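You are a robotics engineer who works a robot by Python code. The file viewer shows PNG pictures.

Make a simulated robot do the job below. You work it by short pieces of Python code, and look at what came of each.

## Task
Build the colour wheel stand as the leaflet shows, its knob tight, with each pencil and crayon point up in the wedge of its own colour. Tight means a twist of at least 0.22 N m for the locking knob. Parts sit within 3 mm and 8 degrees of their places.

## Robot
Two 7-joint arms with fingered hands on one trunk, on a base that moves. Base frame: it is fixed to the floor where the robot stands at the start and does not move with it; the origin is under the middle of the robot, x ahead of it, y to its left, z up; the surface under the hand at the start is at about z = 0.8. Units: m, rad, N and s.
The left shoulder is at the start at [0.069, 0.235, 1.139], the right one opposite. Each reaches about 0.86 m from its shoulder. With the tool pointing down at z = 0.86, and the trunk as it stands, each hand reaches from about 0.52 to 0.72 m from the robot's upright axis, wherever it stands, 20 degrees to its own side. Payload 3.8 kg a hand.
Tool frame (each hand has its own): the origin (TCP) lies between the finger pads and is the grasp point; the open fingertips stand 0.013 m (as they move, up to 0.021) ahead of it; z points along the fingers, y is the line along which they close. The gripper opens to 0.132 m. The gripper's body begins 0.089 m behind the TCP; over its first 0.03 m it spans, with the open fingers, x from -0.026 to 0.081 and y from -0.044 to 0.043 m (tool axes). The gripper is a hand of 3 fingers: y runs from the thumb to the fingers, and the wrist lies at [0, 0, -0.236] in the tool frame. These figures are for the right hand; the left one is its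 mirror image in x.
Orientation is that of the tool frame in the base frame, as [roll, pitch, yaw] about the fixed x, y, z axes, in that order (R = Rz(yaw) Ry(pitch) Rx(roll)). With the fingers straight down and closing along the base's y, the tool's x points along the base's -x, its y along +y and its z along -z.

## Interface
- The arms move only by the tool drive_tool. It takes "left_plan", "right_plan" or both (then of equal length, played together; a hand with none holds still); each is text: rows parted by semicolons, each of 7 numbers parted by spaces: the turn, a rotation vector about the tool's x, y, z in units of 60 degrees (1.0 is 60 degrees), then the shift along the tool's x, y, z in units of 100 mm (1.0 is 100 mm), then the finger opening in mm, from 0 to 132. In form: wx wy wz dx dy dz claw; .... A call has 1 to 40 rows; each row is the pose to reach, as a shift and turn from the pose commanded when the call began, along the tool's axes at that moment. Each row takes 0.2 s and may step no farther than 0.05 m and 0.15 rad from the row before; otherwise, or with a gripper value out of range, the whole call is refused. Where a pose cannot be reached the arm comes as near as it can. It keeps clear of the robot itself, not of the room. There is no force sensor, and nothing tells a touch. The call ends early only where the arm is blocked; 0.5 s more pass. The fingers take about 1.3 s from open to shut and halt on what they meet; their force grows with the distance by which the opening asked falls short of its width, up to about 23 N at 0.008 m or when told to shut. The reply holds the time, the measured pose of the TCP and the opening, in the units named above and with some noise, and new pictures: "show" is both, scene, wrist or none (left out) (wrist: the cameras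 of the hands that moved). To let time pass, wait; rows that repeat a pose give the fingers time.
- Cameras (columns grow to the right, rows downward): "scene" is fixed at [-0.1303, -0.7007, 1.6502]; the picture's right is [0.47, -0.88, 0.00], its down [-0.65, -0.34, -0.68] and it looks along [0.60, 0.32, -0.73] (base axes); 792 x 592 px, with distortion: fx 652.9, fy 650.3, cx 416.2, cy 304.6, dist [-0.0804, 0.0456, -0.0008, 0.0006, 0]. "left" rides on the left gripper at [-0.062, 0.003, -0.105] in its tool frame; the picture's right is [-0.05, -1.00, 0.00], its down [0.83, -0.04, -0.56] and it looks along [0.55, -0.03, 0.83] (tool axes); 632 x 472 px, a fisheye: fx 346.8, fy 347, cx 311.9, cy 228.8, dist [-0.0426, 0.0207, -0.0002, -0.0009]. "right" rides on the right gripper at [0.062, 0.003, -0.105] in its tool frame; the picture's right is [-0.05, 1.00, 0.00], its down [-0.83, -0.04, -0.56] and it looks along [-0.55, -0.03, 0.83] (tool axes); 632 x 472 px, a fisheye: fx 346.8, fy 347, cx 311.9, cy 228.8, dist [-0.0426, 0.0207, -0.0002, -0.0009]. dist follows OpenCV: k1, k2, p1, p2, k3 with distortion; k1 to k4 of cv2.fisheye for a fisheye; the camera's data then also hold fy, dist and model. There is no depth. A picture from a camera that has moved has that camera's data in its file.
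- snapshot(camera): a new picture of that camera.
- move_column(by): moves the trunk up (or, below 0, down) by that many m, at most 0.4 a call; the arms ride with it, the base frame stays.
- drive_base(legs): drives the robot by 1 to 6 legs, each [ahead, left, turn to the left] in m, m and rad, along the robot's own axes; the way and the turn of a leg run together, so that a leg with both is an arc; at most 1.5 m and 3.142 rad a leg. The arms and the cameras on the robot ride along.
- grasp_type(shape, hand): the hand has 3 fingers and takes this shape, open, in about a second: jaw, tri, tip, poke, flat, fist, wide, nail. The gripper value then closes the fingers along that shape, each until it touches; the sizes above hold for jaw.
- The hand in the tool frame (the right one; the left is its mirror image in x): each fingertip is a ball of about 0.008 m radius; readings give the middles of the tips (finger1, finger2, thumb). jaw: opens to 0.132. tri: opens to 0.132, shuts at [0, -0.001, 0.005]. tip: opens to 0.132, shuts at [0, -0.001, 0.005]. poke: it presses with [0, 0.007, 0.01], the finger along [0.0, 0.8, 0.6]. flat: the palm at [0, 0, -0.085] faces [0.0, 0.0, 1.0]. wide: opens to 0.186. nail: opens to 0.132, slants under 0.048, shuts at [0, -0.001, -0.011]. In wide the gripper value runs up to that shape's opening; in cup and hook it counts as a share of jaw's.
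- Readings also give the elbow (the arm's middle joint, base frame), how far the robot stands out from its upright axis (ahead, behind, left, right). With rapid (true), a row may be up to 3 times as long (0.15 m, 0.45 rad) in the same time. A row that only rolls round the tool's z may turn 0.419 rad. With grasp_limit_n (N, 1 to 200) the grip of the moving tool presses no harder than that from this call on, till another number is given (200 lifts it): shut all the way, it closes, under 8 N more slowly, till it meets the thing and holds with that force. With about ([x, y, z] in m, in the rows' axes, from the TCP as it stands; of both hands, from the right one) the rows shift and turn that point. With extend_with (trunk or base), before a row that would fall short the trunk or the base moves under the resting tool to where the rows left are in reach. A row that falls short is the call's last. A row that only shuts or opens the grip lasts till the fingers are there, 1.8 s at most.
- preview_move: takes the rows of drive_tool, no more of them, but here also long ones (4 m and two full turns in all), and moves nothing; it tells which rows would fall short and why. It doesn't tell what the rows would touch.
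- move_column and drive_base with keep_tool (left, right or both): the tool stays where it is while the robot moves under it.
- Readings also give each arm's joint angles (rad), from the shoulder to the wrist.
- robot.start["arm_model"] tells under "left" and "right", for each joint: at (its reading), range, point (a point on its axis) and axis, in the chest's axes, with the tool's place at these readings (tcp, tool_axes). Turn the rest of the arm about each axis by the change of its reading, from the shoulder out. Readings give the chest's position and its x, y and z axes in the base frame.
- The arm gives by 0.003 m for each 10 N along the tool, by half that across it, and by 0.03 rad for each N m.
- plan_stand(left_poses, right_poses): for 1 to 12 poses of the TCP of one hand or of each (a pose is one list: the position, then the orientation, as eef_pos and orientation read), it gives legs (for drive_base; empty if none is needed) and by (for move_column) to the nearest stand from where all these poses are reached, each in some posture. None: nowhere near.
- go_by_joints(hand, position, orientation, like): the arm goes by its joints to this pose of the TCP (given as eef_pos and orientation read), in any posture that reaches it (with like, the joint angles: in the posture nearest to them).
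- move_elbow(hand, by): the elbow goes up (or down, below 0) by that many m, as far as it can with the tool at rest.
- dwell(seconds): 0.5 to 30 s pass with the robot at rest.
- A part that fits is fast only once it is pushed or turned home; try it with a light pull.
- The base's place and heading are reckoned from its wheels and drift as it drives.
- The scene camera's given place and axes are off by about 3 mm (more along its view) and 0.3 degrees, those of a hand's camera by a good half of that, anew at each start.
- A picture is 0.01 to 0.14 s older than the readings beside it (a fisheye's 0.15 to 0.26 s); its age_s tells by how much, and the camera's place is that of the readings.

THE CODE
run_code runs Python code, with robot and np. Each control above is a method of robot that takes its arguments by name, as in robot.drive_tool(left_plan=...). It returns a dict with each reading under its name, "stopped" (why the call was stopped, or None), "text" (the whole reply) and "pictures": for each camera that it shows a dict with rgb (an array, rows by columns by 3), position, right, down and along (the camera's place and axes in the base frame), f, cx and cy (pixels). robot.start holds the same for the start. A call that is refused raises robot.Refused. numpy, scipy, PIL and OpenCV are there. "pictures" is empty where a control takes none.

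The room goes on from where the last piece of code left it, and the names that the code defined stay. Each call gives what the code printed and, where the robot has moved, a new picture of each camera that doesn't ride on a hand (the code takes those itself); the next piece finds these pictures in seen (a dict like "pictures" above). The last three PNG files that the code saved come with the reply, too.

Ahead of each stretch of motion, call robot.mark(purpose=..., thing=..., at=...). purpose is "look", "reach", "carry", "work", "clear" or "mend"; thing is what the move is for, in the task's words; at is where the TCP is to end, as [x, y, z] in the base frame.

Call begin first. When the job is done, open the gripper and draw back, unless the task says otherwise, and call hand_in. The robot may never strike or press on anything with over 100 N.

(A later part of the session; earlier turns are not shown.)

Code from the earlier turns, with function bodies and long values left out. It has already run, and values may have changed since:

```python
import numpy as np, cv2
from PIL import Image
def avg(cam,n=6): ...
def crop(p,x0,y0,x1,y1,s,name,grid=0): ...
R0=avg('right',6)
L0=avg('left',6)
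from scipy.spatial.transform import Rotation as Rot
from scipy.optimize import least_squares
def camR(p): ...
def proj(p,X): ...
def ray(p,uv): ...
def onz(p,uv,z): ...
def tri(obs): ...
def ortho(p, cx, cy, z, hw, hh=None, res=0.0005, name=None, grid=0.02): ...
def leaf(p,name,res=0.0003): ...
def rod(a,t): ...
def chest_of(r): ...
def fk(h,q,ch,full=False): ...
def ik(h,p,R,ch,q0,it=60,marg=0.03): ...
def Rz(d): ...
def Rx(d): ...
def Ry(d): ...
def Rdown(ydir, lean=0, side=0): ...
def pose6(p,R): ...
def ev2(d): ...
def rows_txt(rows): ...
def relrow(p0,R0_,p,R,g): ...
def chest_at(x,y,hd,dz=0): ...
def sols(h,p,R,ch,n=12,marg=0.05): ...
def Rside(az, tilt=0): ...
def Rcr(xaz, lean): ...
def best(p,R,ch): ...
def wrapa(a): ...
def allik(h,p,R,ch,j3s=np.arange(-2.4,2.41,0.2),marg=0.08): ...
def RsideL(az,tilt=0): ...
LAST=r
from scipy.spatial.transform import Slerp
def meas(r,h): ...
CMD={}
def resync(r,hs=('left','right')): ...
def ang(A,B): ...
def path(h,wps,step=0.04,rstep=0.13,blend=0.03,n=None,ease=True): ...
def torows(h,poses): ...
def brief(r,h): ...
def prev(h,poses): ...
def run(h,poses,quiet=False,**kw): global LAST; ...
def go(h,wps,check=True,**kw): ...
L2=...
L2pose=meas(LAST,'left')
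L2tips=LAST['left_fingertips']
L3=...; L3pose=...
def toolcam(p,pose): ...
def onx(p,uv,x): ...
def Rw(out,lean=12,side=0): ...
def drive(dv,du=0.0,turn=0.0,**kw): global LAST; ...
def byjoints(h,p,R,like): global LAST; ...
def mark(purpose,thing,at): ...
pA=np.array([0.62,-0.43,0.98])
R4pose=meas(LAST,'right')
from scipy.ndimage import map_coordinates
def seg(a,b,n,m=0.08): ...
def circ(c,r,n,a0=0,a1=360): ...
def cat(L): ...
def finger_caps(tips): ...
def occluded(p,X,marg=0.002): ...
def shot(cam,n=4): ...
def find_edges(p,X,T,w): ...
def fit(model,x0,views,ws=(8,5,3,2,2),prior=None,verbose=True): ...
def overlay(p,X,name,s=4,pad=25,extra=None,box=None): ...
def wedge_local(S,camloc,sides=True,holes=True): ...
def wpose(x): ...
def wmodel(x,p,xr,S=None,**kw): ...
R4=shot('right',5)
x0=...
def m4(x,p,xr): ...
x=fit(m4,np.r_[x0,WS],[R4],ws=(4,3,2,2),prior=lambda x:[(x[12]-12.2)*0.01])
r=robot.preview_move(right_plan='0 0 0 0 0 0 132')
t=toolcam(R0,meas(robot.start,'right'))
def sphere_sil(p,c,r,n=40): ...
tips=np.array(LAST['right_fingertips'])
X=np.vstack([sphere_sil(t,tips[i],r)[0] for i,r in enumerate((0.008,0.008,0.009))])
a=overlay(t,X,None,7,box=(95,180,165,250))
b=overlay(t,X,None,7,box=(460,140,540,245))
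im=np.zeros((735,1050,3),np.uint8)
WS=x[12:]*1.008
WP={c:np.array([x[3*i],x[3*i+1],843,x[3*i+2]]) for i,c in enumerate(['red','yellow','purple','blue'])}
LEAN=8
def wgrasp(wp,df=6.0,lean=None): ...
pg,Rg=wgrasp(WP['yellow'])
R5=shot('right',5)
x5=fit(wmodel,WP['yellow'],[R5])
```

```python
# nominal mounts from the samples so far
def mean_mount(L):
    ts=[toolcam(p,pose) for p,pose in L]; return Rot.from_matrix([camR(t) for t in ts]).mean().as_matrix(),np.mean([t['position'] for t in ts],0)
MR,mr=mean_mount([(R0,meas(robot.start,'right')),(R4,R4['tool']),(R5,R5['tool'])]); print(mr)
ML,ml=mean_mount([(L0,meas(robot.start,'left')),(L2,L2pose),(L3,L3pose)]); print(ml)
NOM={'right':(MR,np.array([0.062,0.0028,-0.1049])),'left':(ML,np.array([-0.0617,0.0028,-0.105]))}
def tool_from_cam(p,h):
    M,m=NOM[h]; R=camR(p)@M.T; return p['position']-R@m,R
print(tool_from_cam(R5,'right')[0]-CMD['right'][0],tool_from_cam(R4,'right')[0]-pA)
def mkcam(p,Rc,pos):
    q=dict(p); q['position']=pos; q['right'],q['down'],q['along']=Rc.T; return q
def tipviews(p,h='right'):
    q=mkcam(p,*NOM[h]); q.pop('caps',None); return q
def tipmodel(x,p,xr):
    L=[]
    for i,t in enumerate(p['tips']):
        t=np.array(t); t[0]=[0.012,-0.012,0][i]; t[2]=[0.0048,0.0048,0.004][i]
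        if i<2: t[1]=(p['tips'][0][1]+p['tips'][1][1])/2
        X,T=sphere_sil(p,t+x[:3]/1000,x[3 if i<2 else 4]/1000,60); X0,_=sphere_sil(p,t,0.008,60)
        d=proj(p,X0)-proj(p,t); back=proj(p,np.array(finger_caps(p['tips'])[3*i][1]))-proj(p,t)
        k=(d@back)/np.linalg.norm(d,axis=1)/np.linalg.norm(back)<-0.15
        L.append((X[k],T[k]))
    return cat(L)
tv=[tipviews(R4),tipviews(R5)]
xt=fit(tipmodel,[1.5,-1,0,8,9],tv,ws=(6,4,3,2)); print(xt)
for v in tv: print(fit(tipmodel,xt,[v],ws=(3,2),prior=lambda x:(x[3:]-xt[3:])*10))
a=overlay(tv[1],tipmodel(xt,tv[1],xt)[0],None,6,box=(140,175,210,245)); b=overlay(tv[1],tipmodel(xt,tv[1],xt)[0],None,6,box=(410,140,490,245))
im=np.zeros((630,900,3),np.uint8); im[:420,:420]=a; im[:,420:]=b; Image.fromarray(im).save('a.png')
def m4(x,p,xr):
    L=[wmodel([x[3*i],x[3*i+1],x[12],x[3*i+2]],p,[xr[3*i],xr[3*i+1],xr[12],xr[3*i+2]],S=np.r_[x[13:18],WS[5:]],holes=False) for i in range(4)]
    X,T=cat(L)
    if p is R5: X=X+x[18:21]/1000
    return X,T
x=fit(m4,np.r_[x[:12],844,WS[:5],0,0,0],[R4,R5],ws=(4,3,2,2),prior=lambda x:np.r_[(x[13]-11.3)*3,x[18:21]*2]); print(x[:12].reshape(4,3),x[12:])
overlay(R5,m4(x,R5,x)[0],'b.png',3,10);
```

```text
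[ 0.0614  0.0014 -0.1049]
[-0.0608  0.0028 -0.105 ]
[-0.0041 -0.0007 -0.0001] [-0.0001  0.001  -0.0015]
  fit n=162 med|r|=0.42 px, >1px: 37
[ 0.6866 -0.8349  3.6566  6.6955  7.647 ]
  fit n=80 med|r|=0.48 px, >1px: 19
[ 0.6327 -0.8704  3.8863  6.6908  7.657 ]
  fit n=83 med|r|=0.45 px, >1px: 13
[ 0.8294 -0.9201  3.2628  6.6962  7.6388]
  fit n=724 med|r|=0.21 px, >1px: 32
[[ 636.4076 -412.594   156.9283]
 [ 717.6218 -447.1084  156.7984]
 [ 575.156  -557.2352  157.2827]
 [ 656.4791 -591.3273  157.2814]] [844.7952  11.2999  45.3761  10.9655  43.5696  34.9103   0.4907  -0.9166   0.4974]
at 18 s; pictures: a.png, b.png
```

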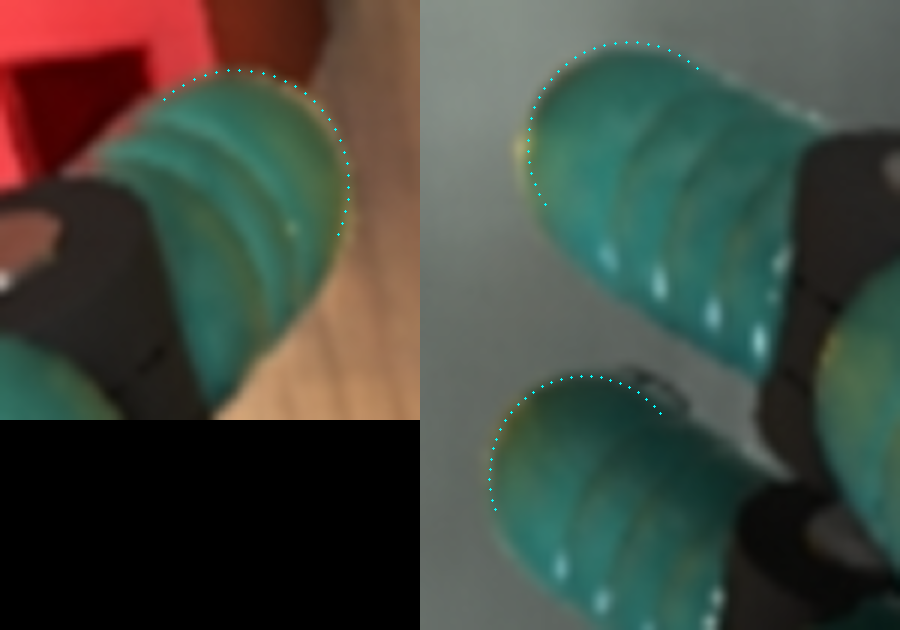

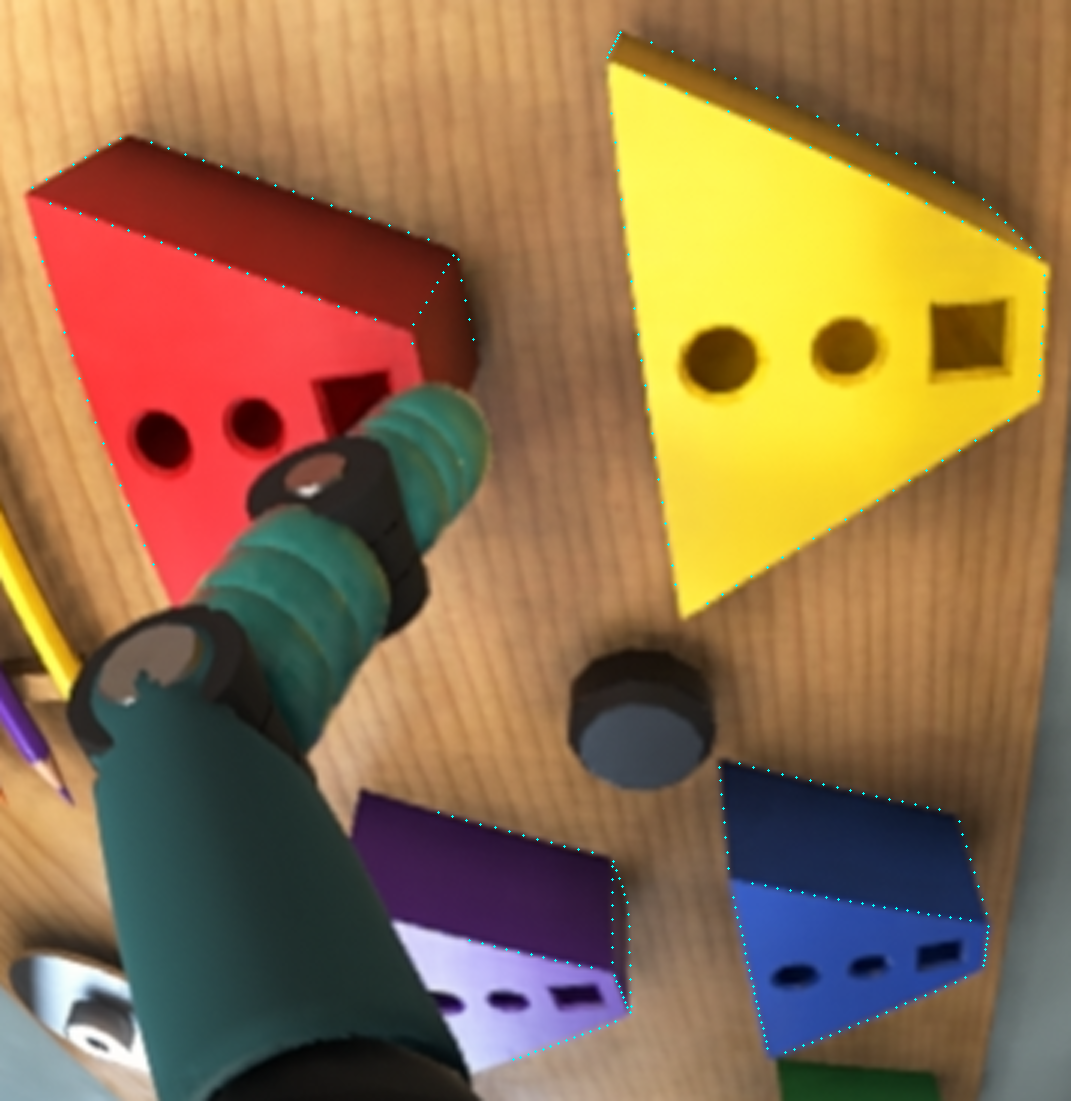

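```python
def dwell(s=0.5):
    global LAST
    LAST=robot.dwell(seconds=s); return LAST
print('left',tool_from_cam(robot.snapshot(camera='left')['pictures']['left'],'left')[0],LAST['left_eef_pos'])
r=dwell(0.5); brief(r,'right'); print(r['right_fingertips'])
p=robot.snapshot(camera='right')['pictures']['right']; print(tool_from_cam(p,'right')[0]-CMD['right'][0], p['position']-R5['position'])
print('left',tool_from_cam(robot.snapshot(camera='left')['pictures']['left'],'left')[0],LAST['left_eef_pos'])
print('fk',fk('right',np.array(r['right_joint angles']),chest_of(r))[0]-CMD['right'][0])
R5b=shot('right',4)
g=lambda p:cv2.cvtColor(p['rgb'],cv2.COLOR_RGB2GRAY).astype(np.float32)
print(cv2.phaseCorrelate(g(R5)[60:270,220:410],g(R5b)[60:270,220:410]),cv2.phaseCorrelate(g(R5)[140:250,410:520],g(R5b)[140:250,410:520]))
```

```text
left [0.5371 0.304  0.9236] [0.5374, 0.3029, 0.9248]
right t=19.0 pos [ 0.6997 -0.4388  0.8704] err mm [-1.4  0.7 -0.7] rot err deg [ 0.04 -0.2  -0.04] w 0.08 q [ 1.31  1.52 -1.08  1.16 -1.5   1.31 -2.63] elbow [ 0.37 -0.43  1.14] chest z 1.1272
[[0.0117, 0.0478, 0.0054], [-0.0117, 0.0472, 0.0047], [-0.0002, -0.0502, 0.0045]]
[-0.0041 -0.0007  0.    ] [0.     0.     0.0001]
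left [0.5371 0.3039 0.9235] [0.5374, 0.3029, 0.9246]
fk [-0.0033  0.0006 -0.0003]
((-0.3467493800625192, -1.219085695252133), 0.8550196431669188) ((0.05015344408667488, 0.6847254700258816), 0.2723429322242737)
at 19 s; pictures: scene
```

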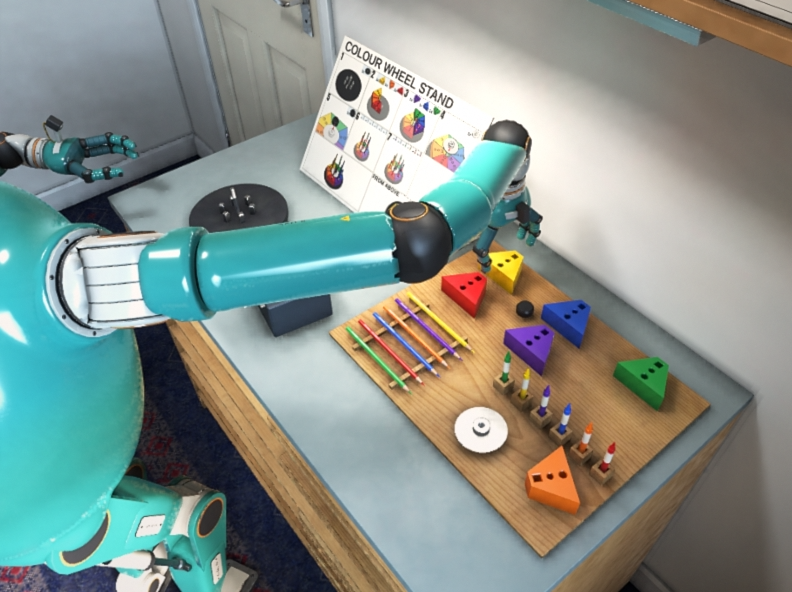

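```python
WS=np.array([11.3,45.4,10.95,43.6,35,5.5,17.85,4.35,35.3,5.2])
MOUNT={'right':(MR,NOM['right'][1]-np.array([0.0005,-0.00085,0.001])),'left':NOM['left']}
LOG=[]
def look(h='right',n=4,tag=''):
    """picture with the camera placed by the commanded pose; also keeps the given place"""
    p=avg(h,n); p['given']=tool_from_cam(p,h); p['read']=meas(LAST,h); p['tips']=LAST[h+'_fingertips']
    P_,R_=CMD[h][0],CMD[h][1]; p['tool']=(P_,R_); M,m=MOUNT[h]
    p=mkcam(p,R_@M,P_+R_@m); s=np.array([1,1,1.]) 
    p['caps']=[(P_+R_@np.array(a),P_+R_@np.array(b),r) for a,b,r in finger_caps(p['tips'])]
    p['tag']=tag; LOG.append(p); return p
def errs(p): 
    return 'read-cmd %s given-cmd %s rot %s'%(((p['read'][0]-p['tool'][0])*1000).round(1),((p['given'][0]-p['tool'][0])*1000).round(1),np.degrees(Rot.from_matrix(p['given'][1]@p['tool'][1].T).as_rotvec()).round(2))
def go(h,wps,check=True,hold=0,**kw):
    rk={k:kw.pop(k) for k in list(kw) if k in ('grasp_limit_n','extend_with','quiet')}
    poses=path(h,wps,**kw); poses+=[poses[-1]]*hold
    if check:
        r=robot.preview_move(**{h+'_plan':torows(h,poses)})
        if 'would fall short' in r['text']: raise Exception(r['text'])
    return run(h,poses,**rk)
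def run(h,poses,quiet=False,**kw):
    global LAST
    r=robot.drive_tool(**{h+'_plan':torows(h,poses)},**kw); LAST=r
    CMD[h]=poses[-1]
    extra=[l for l in r['text'].split('\n') if not any(l.startswith(k) for k in ('clock','left_','right_','trunk travel','robot x','stands out','chest')) and 'joints allow a turn' not in l]
    if not quiet or r['stopped'] or extra: brief(r,h)
    if extra: print('   !!',extra)
    if r['stopped']:
        print('STOPPED',r['stopped'])
        if 'commanded pose is now the measured' in r['text']: resync(r,(h,))
    return r
def wm(x,p,xr): return wmodel(x,p,xr,holes=False)
def intool(p,x):
    t,R=wpose(x); P_,R_=p['tool']; return (R_.T@(t-P_))*1000,Rot.from_matrix(R_.T@R)
A=look(); print(errs(A))
xa=fit(wm,[721,-447,845,157],[A]); print(xa)
pg,Rg=wgrasp(xa); print(pg,pg-CMD['right'][0])
go('right',[(pg,Rg,74)],step=0.015,hold=2)
B=look(); print(errs(B),B['tips']); xb=fit(wm,xa,[B]); print(xb,xb-xa)
overlay(B,wm(xb,B,xb)[0],'a.png',3,box=(120,60,500,330));
S=avg('scene',4); crop(S,440,190,570,320,7,'b.png')
```

```text
read-cmd [-1.4  0.7 -0.7] given-cmd [-4.1 -0.7  0. ] rot [ 0.08 -0.09 -0.06]
  fit n=100 med|r|=0.19 px, >1px: 9
[ 722.8716 -447.7321  846.4061  156.8509]
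[ 0.7067 -0.4408  0.8396] [ 0.0056 -0.0013 -0.0315]
right t=20.3 pos [ 0.7043 -0.44    0.8397] err mm [-2.4  0.8  0.1] rot err deg [ 0.18 -0.01  0.07] w 0.0729 q [ 1.28  1.46 -1.08  1.09 -1.52  1.26 -2.65] elbow [ 0.38 -0.42  1.13] chest z 1.1272
read-cmd [-2.4  0.8  0.1] given-cmd [-2.6  0.4 -0. ] rot [ 0.16 -0.1  -0.09] [[0.0118, 0.0438, 0.0047], [-0.0115, 0.0434, 0.0045], [-0.0009, -0.0459, 0.0035]]
  fit n=100 med|r|=0.19 px, >1px: 2
[ 721.572  -448.4361  845.4762  156.7037] [-1.2996 -0.704  -0.9299 -0.1472]
at 20 s; pictures: scene, a.png, b.png
```

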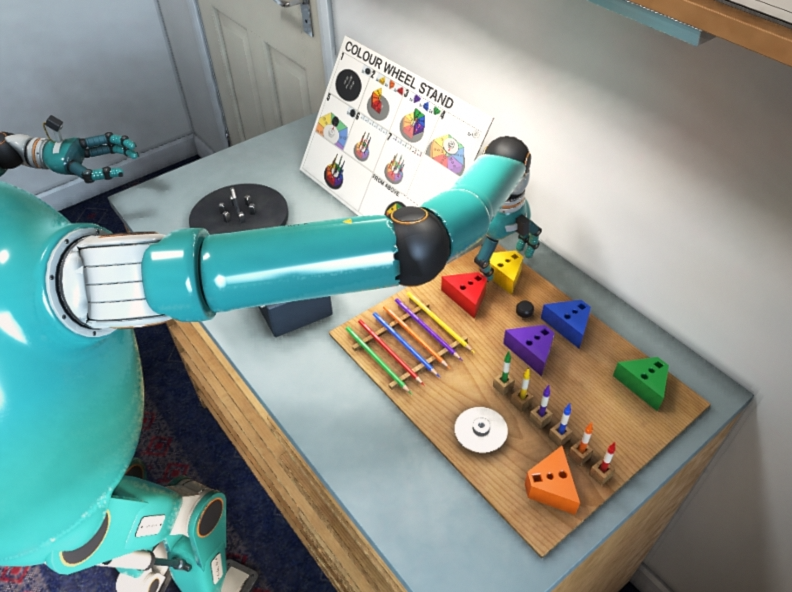

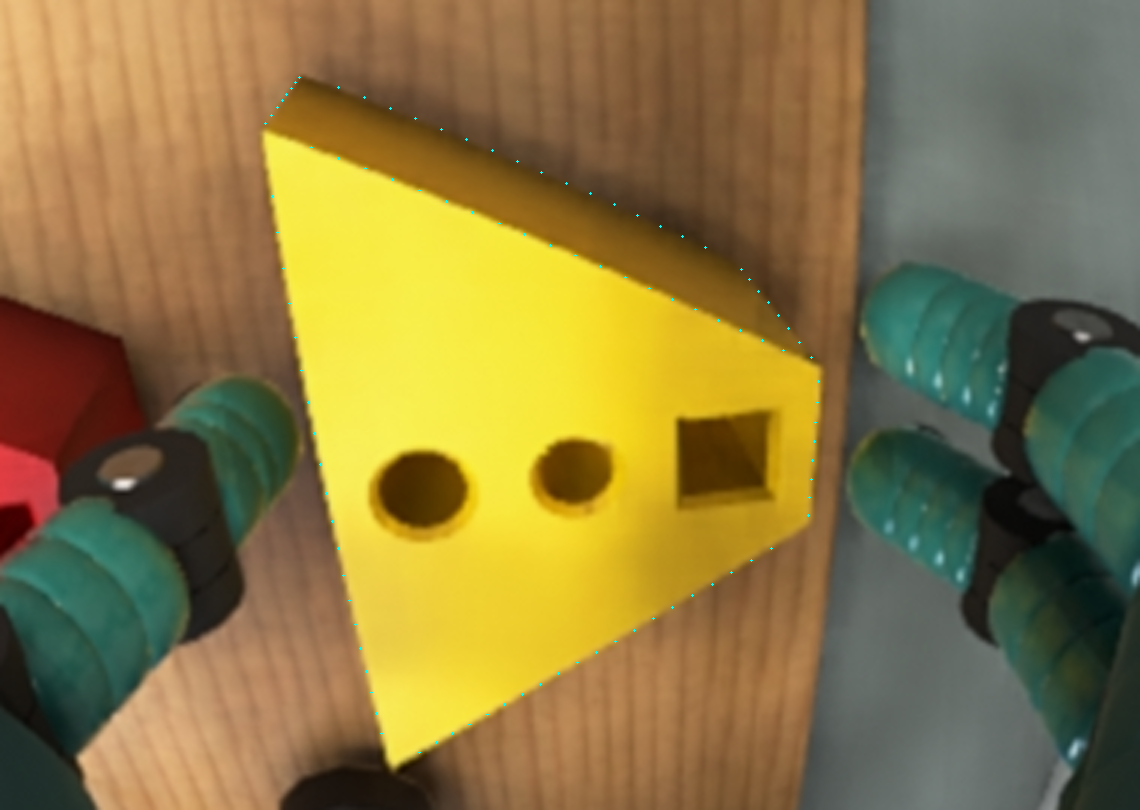

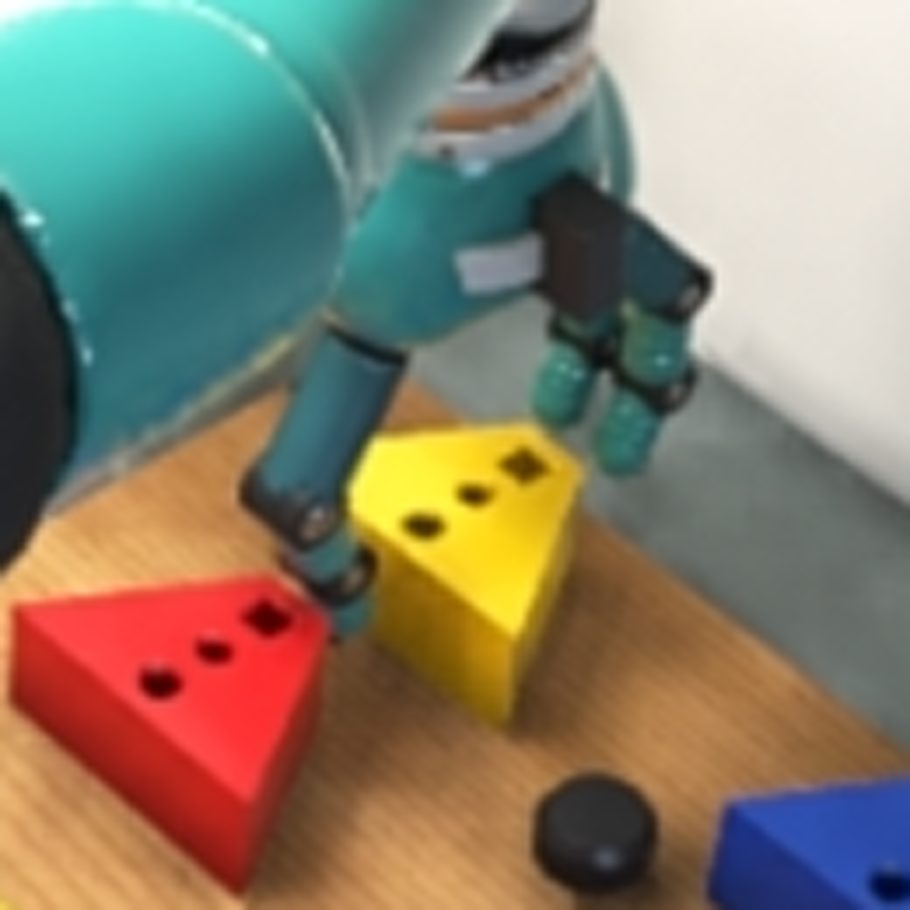

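```python
pg,Rg=wgrasp(xb,6.0)
r=run('right',[(pg,Rg,68),(pg,Rg,0),(pg,Rg,0)]); print(r['right_fingertips'])
def wfit_hand(p,x0,**kw):
    return fit(wm,np.r_[x0[:4],0,0] if len(x0)==4 else x0,[p],**kw)
Cc=look(); print(errs(Cc)); xc=wfit_hand(Cc,xb); print(xc,intool(Cc,xc)[0])
a=overlay(Cc,wm(xc,Cc,xc)[0],'a.png',3,box=(120,60,500,330));
```

```text
right t=21.9 pos [ 0.7033 -0.4429  0.8392] err mm [-2.1 -1.4  0.6] rot err deg [ 0.18 -0.01  0.22] w 0.0522 q [ 1.27  1.46 -1.08  1.1  -1.52  1.25 -2.65] elbow [ 0.38 -0.42  1.13] chest z 1.1272
[[0.0116, 0.0339, 0.0052], [-0.012, 0.0341, 0.0048], [0.0, -0.035, 0.0047]]
read-cmd [-2.1 -1.4  0.6] given-cmd [-2.8 -0.4 -0.8] rot [ 0.24 -0.09  0.17]
  fit n=89 med|r|=0.13 px, >1px: 3
[ 721.5287 -449.1528  845.8867  155.9041    0.4924    0.4151] [-0.6755 18.682  -4.6864]
at 22 s; pictures: scene, a.png
```

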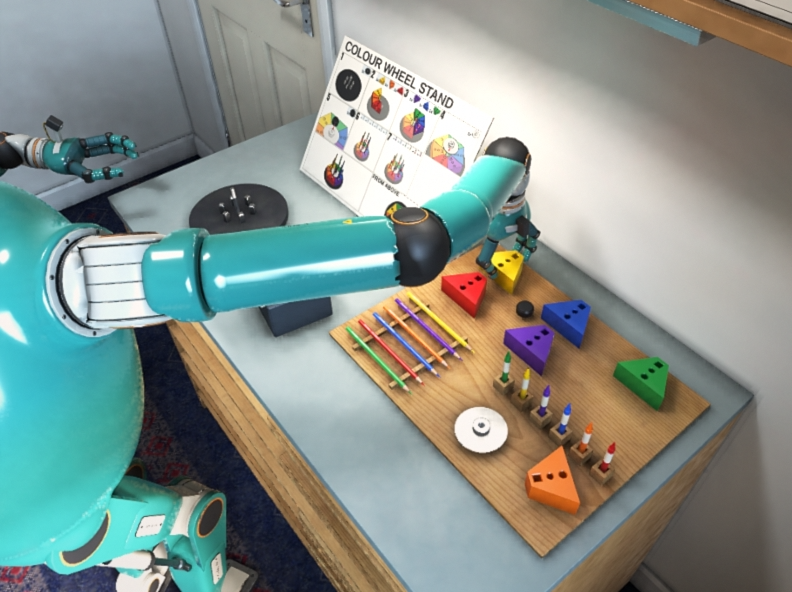

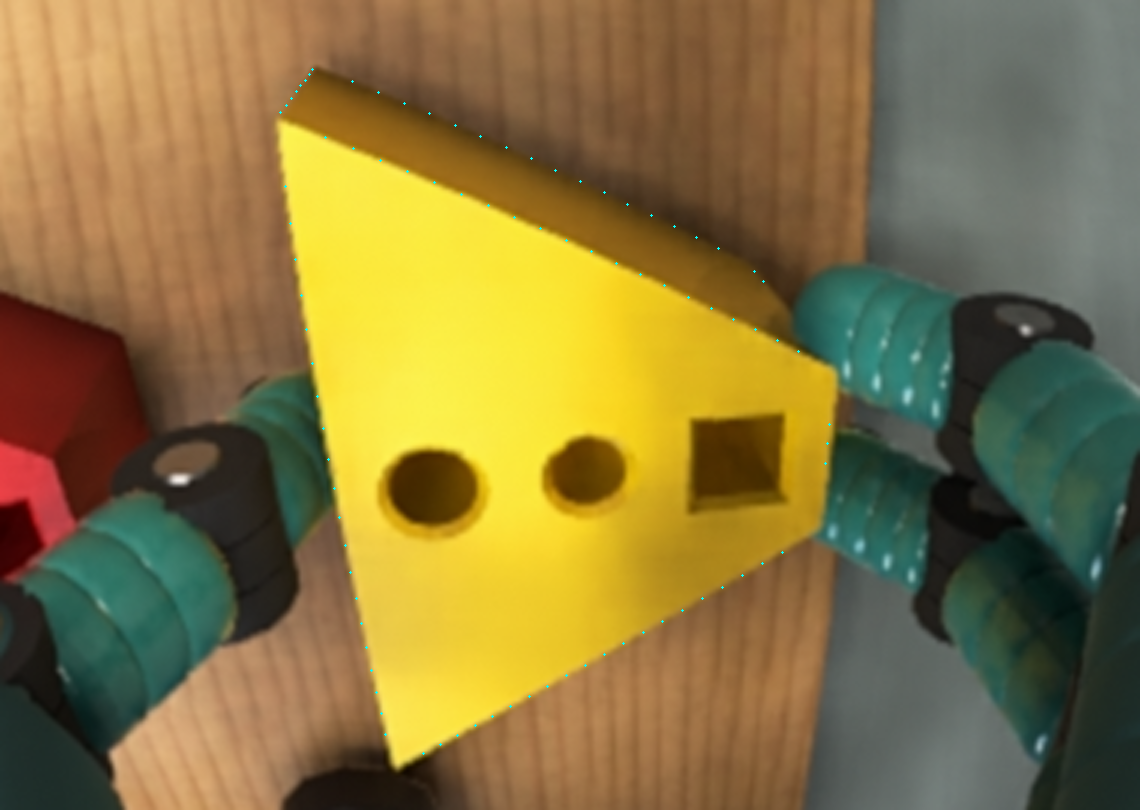

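```python
def wedge_hit(p,X,x,marg=1.5):
    t,R=wpose(x); o=R.T@(p['position']-t)*1000; E=(X-t)@R*1000; d=E-o
    a,b,wi,wo,H=WS[:5]; n=np.array([-(wo-wi),a+b,0]); n=n/np.linalg.norm(n); c=n@[-a,wi,0]
    N=np.array([[0,0,1],[0,0,-1],[-1,0,0],[1,0,0],n,n*[1,-1,1]]); D=np.array([0,H,a,b,c,c])+marg
    t0=np.zeros(len(X)); t1=np.full(len(X),1.0)
    for nn,dd in zip(N,D):
        den=d@nn; num=dd-o@nn
        with np.errstate(all='ignore'): tt=num/den
        t1=np.where(den>0,np.minimum(t1,tt),t1); t0=np.where(den<0,np.maximum(t0,tt),t0)
    return t0<t1
_occ=occluded
def occluded(p,X,marg=0.002):
    oc=_occ(p,X,marg)
    for x in p.get('wedges',[]): oc=oc|wedge_hit(p,X,x)
    return oc
def cyl_sil(c,r,z0,z1,cam,n=8):
    d=np.array(c[:2])-cam[:2]; d/=np.linalg.norm(d); s=np.array([-d[1],d[0]])
    return cat([seg([*(c[:2]+k*r*s),z0],[*(c[:2]+k*r*s),z1],n) for k in (1,-1)])
BS=np.array([98.5,13,30.4,4.5,19,3.3,22,3.0,60]) # R, thickness, ring, peg half, peg body, top half, peg height, rod r, rod height
def base_local(S,cam,camr,skip=(),rim=True,rodon=True):
    Rd,th,ring,ph,pb,tw,hp,rr,rh=S; L=[]
    if rim: L.append(circ([0,0,0],Rd,90))
    a=np.degrees(np.arctan2(camr[1],camr[0]))
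    if rim and np.hypot(*camr[:2])>170: L.append(circ([0,0,-th],Rd,24,a-45,a+45))
    for k in range(6):
        if k in skip: continue
        Q=Rz(60*k); cl=Q.T@camr-[ring,0,0]; sg=[(-1,-1),(1,-1),(1,1),(-1,1)]; l=[]
        vis=[(np.array(n_)@cl[:2]-4.5)/np.linalg.norm(cl)>0.1 for n_ in ((0,-1),(1,0),(0,1),(-1,0))]
        for i in range(4):
            p,q=np.array(sg[i]),np.array(sg[(i+1)%4]); l.append(seg([*(p*tw),hp],[*(q*tw),hp],3,0.25))
            if vis[i]: l.append(seg([*(p*ph),0],[*(q*ph),0],3,0.25))
            if vis[i]!=vis[i-1]: l.append(seg([*(p*ph),2],[*(p*ph),pb],5))
        X,T=cat(l); L.append(((X+[ring,0,0])@Q.T,T@Q.T))
    if rodon and np.hypot(*camr[:2])>15: L.append(cyl_sil(np.zeros(3),rr,25,rh-3,cam,10))
    return cat(L)
def bmodel(x,p,xr,S=None,**kw):
    t,R=wpose(x[:4]); tr,Rr=wpose(xr[:4]); X,T=base_local(BS if S is None else S,R.T@(p['position']-t)*1000,Rr.T@(p['position']-tr)*1000,**kw); return t+X@R.T/1000,T@R.T
def lcaps(p,tips,pose):
    P_,R_=pose; p['caps']=[(P_+R_@np.array(a),P_+R_@np.array(b),r) for a,b,r in finger_caps(tips)]
lcaps(L2,L2tips,L2pose); lcaps(L3,LAST['left_fingertips'],L3pose)
def mb(x,p,xr):
    X,T=bmodel(x,p,xr,S=x[4:13]); return (X+x[13:16]/1000 if p is L3 else X),T
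xB=fit(mb,np.r_[609,103.5,817.5,-5.2,BS,0,0,0],[L2,L3],ws=(3,2,2,1.5),prior=lambda x:np.r_[(x[[8,12]]-[19,60]),x[13:16]*2]); print(xB)
overlay(L2,mb(xB,L2,xB)[0],'a.png',4,box=(160,50,420,310)); overlay(L3,mb(xB,L3,xB)[0],'b.png',6,box=(220,120,400,285));
```

```text
fit n=455 med|r|=0.34 px, >1px: 70
[609.3385 103.464  817.5481  -5.1241  98.7807  14.6215  30.6409   4.7956  19.0002   3.7953  21.2104   2.5206  60.       0.5925   0.4626   0.5454]
at 22 s; pictures: a.png, b.png
```

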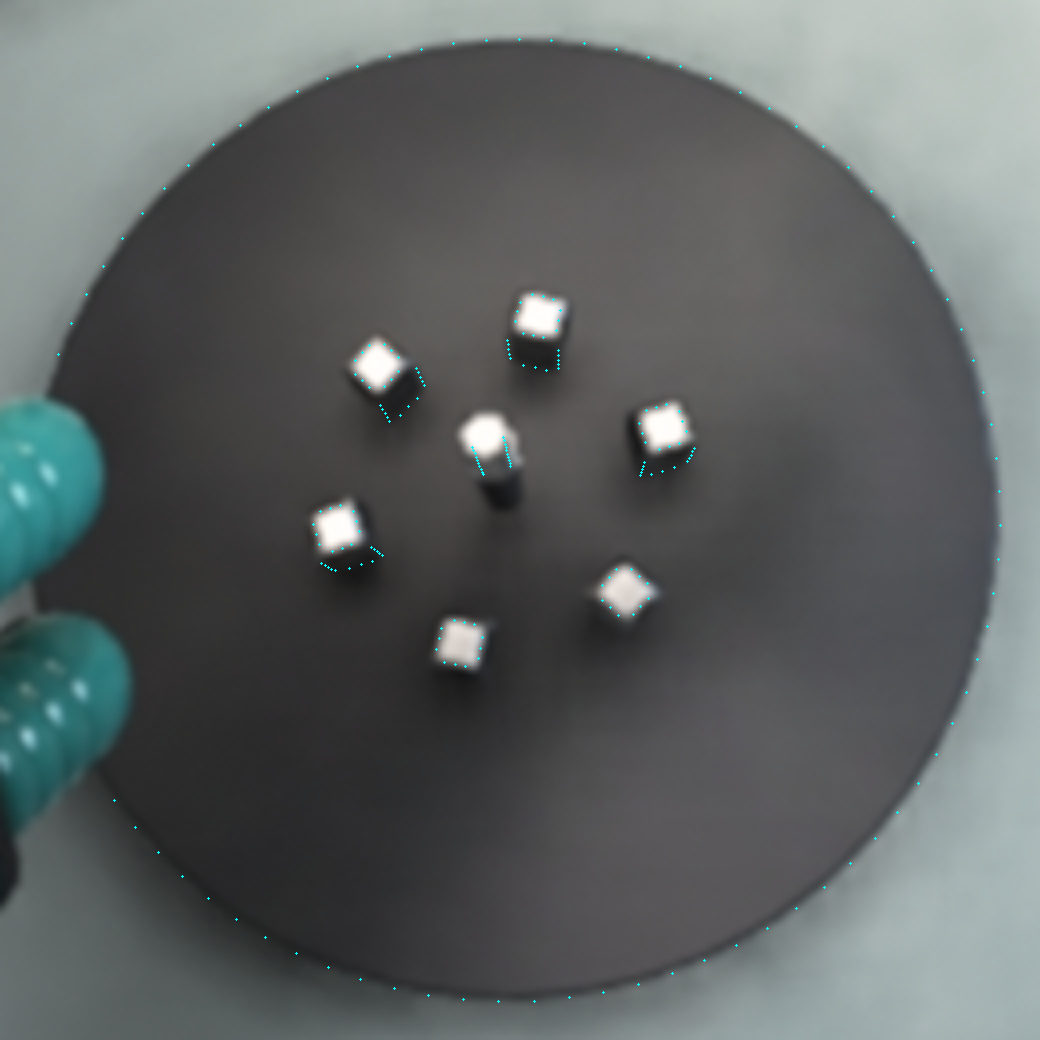

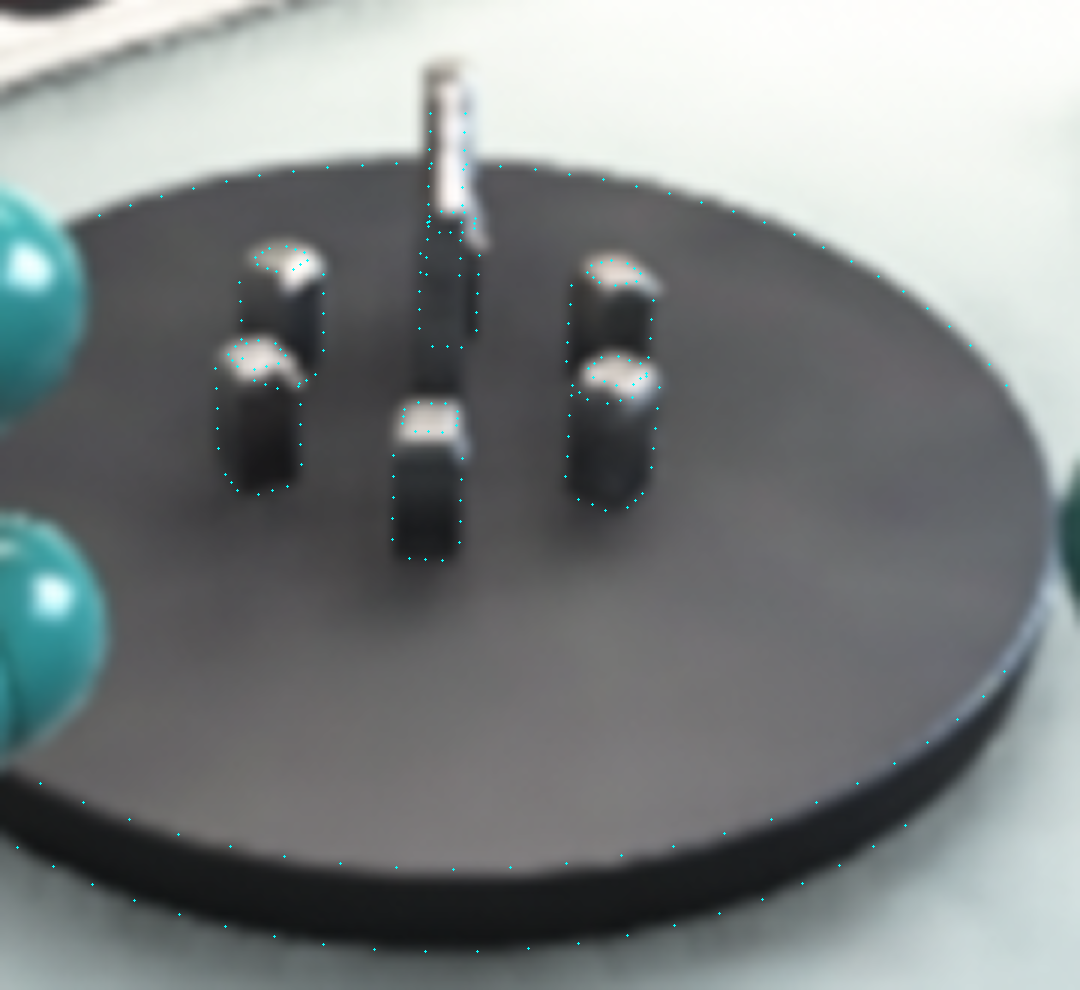

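```python
BS=np.array([98.8,13.5,30.5,4.85,19,3.6,21.3,3.5,60])
def lookL(n=4):
    p=avg('left',n); pose=tool_from_cam(p,'left'); lcaps(p,LAST['left_fingertips'],pose); return p
Lb=lookL(); xB=fit(lambda x,p,xr:bmodel(x,p,xr,rodon=False),xB[:4],[Lb],ws=(6,4,2,2)); print(xB)
SLOT={'green':0,'yellow':1,'orange':2,'red':3,'purple':4,'blue':5}
def seat(xB,c,h=0):
    a=xB[3]+60*SLOT[c]; return np.r_[xB[:2]+BS[2]*ev2(a),xB[2]+35+h,a]
def grip_of(p,x):
    t,R=wpose(x); P_,R_=p['tool']; return R_.T@(t-P_),R_.T@R
def hand_for(xw,G):
    t,R=wpose(xw); Rh=R@G[1].T; return t-Rh@G[0],Rh
def wedge_now(G):
    P_,R_=CMD['right'][:2]; t=P_+R_@G[0]; e=Rot.from_matrix(R_@G[1]).as_euler('ZYX',degrees=True); return np.r_[t*1000,e]
def turn(R0_,R1_,f,way=0):
    """orientation a fraction f of the way; way=+1/-1 forces the sense of the yaw"""
    def split(R):
        y=R[:,1]; a=np.degrees(np.arctan2(y[1],y[0])); return a,Rz(-a)@R
    a0,T0=split(R0_); a1,T1=split(R1_); d=(a1-a0+180)%360-180
    if way and d*way<0: d+=360*way
    return Rz(a0+f*d)@Slerp([0,1],Rot.from_matrix([T0,T1]))([f]).as_matrix()[0]
G=grip_of(Cc,xc)
ph,Rh=hand_for(seat(xB,'yellow',21.3+22),G); print(ph)
p0,R0_=CMD['right'][:2]
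wps=[(p0+[-0.003,0,0.05],R0_),([0.655,-0.39,0.94],turn(R0_,Rh,0.08)),([0.585,-0.2,0.955],turn(R0_,Rh,0.45)),([0.60,0.04,0.945],turn(R0_,Rh,0.9)),(ph+[0,0,0.03],Rh),(ph,Rh)]
mark('carry','yellow wedge',hand_for(seat(xB,'yellow',13),G)[0])
go('right',wps,step=0.042,hold=2)
A=look(); print(errs(A)); xw=wfit_hand(A,wedge_now(G)); print(xw,wedge_now(G))
A['wedges']=[xw]
xb=fit(lambda x,p,xr:bmodel(x,p,xr,rodon=False),xB,[A],ws=(10,6,4,2,2)); print(xb)
Xb=bmodel(xb,A,xb)[0]; overlay(A,Xb,'a.png',2,box=(0,0,632,472),extra=wm(xw,A,xw)[0])
Lb=lookL(); crop(Lb,190,60,420,280,5,'b.png')
```

```text
fit n=240 med|r|=0.33 px, >1px: 44
[610.1983 105.669  814.8751  -5.1193]
[0.6384 0.145  0.8861]
right t=26.4 pos [0.638  0.1446 0.885 ] err mm [-0.4 -0.4 -1.1] rot err deg [-0.18  0.08 -0.  ] w 0.0524 q [ 1.88  0.39 -1.28  0.99 -1.59  1.69  0.16] elbow [ 0.5  -0.09  1.12] chest z 1.1268
read-cmd [-0.4 -0.4 -1.1] given-cmd [-2.4  0.3 -1.8] rot [-0.08 -0.11  0.03]
  fit n=77 med|r|=0.06 px, >1px: 1
[627.5301 130.6416 893.3674  54.2109   0.3137  -0.2243] [627.7444 130.6166 893.1751  54.8807   0.       0.    ]
  fit n=118 med|r|=0.41 px, >1px: 10
[611.6423 103.1265 817.0087  -5.5592]
at 26 s; pictures: scene, a.png, b.png
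```

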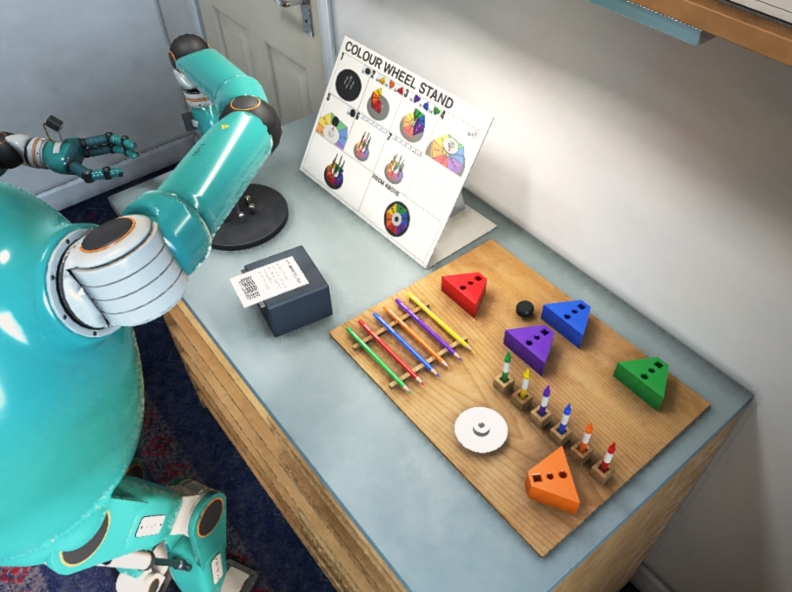

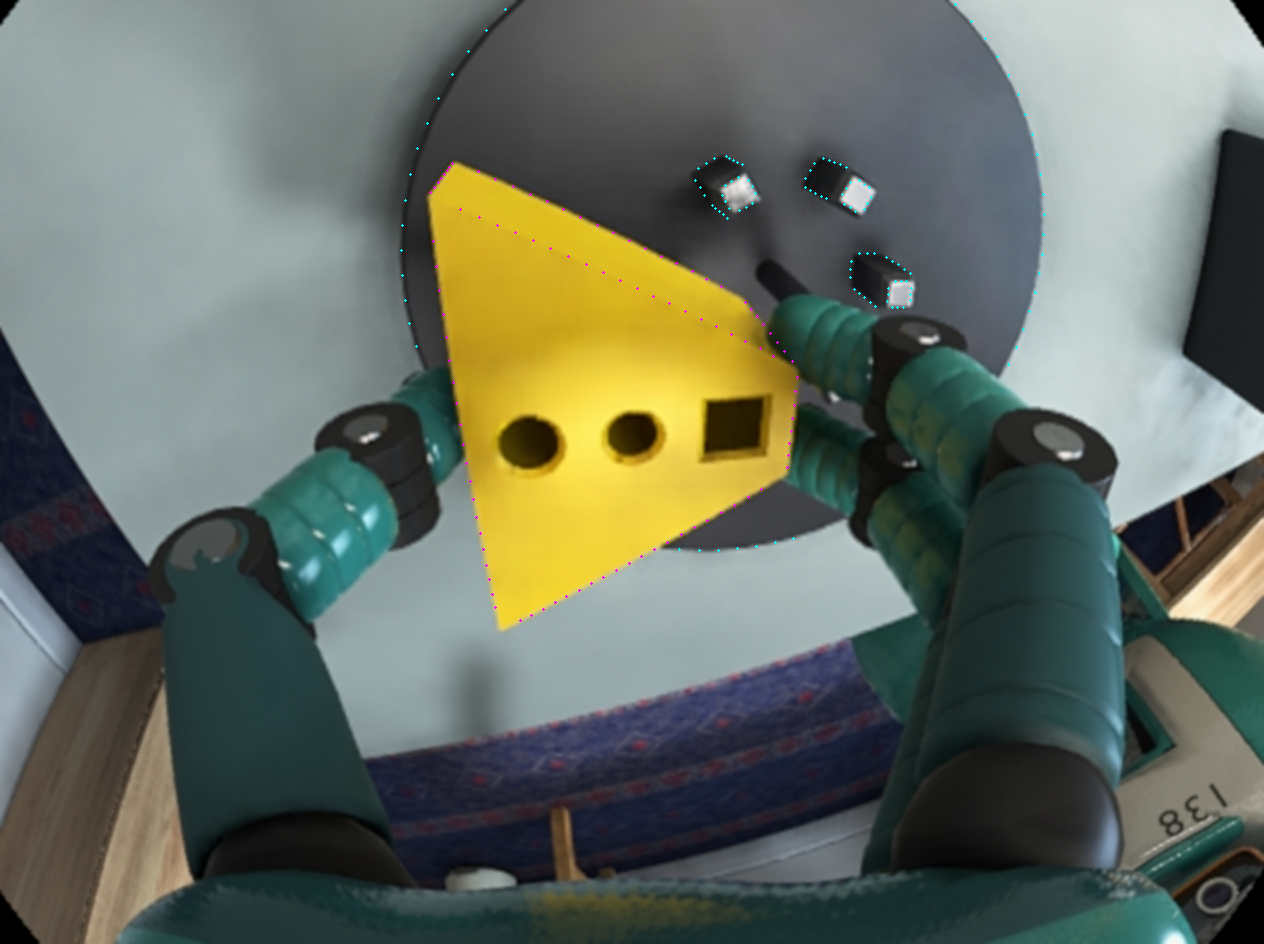

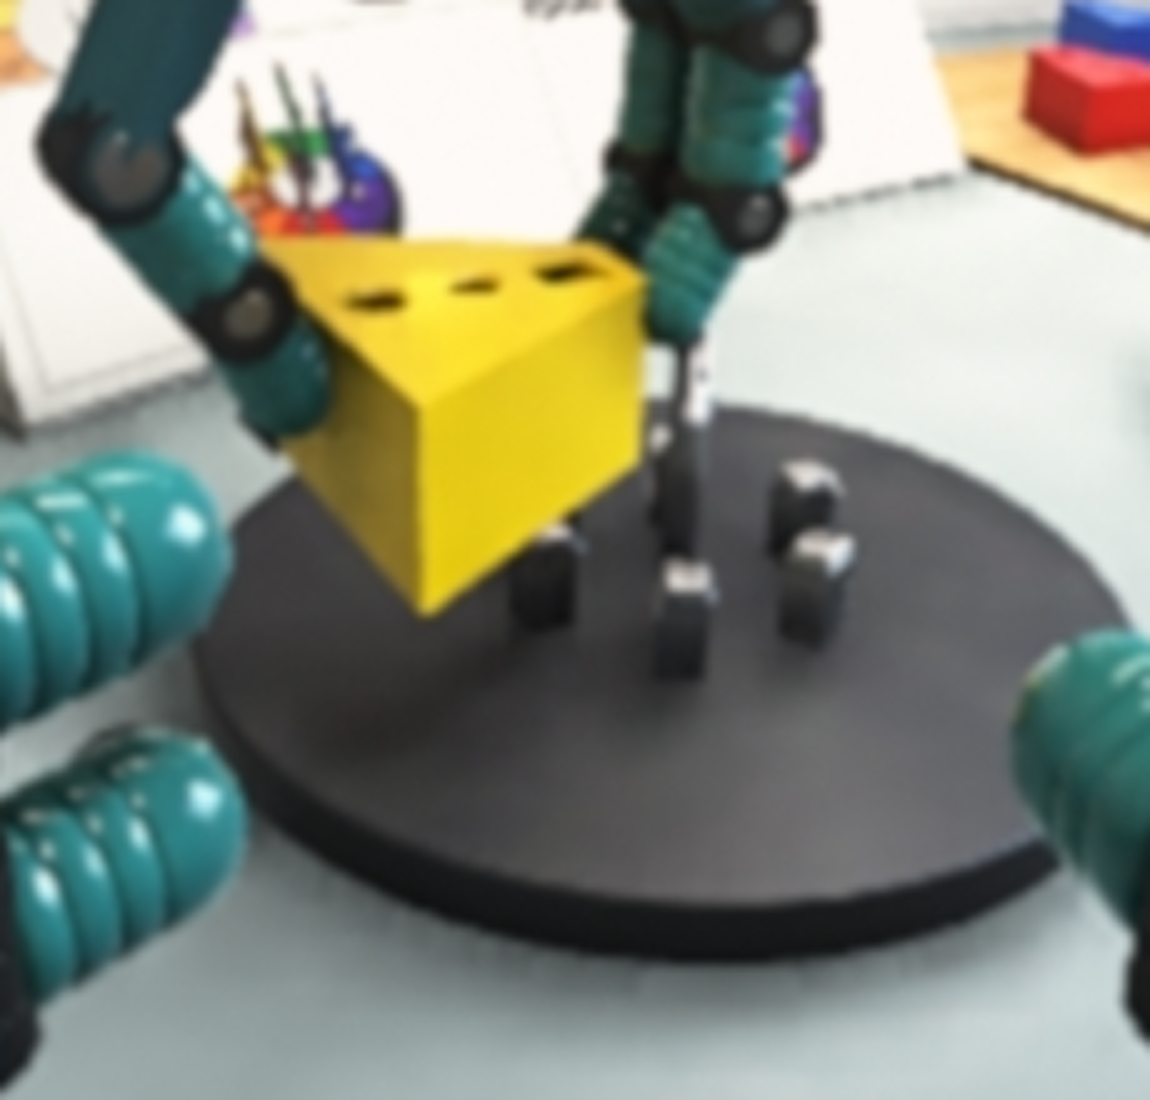

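```python
def shiftcam(p,d):
    q=dict(p); q['position']=p['position']+d; return q
def joint_fit(A,Lp,xw,xb,placed=(),off=np.zeros(3),ws=(4,3,2,2),skip=()):
    """held wedge and base in the right and left pictures; left camera may shift"""
    def mod(x,p,xr):
        d=x[10:13]/1000 if p is Lp else np.zeros(3); dr=xr[10:13]/1000 if p is Lp else np.zeros(3)
        Xw,Tw=wm(x[:6],p,xr[:6]); Xr,_=wm(xr[:6],p,xr[:6]); others=[seat(xr[6:10],c) for c in placed]
        kw=np.ones(len(Xr),bool)
        for o in others: kw&=~wedge_hit(p,Xr,o,0.5)
        L=[(Xw[kw],Tw[kw])]
        Xb,Tb=bmodel(x[6:10],p,xr[6:10],rodon=False,skip=[SLOT[c] for c in placed]+list(skip)); Xr,_=bmodel(xr[6:10],p,xr[6:10],rodon=False,skip=[SLOT[c] for c in placed]+list(skip))
        k=~wedge_hit(p,Xr,xr[:6])
        for o in others: k&=~wedge_hit(p,Xr,o)
        L.append((Xb[k],Tb[k]))
        X,T=cat(L); return X+d,T
    A.pop('wedges',None); Lp.pop('wedges',None)
    x=fit(mod,np.r_[xw,xb,off],[A,Lp],ws=ws,prior=lambda x:x[10:13]*0.1); return x,mod
Lb['caps']+=A['caps']
x,mod=joint_fit(A,Lb,xw,xb,off=np.array([-1.5,2.5,-2])); print(x[:6],x[6:10],x[10:])
print('offset wedge - seat',x[:4]-seat(x[6:10],'yellow'))
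overlay(Lb,mod(x,Lb,x)[0],'b.png',5,box=(190,60,420,280)); overlay(A,mod(x,A,x)[0],'a.png',6,box=(330,60,480,170));
```

```text
fit n=481 med|r|=0.28 px, >1px: 84
[627.4459 130.7541 893.2024  54.2274   0.4975  -0.3217] [611.7457 103.1389 817.9992  -5.1624] [-1.6833  2.7117 -2.9272]
offset wedge - seat [-1.8647  2.6808 40.2032 -0.6101]
at 26 s; pictures: b.png, a.png
```

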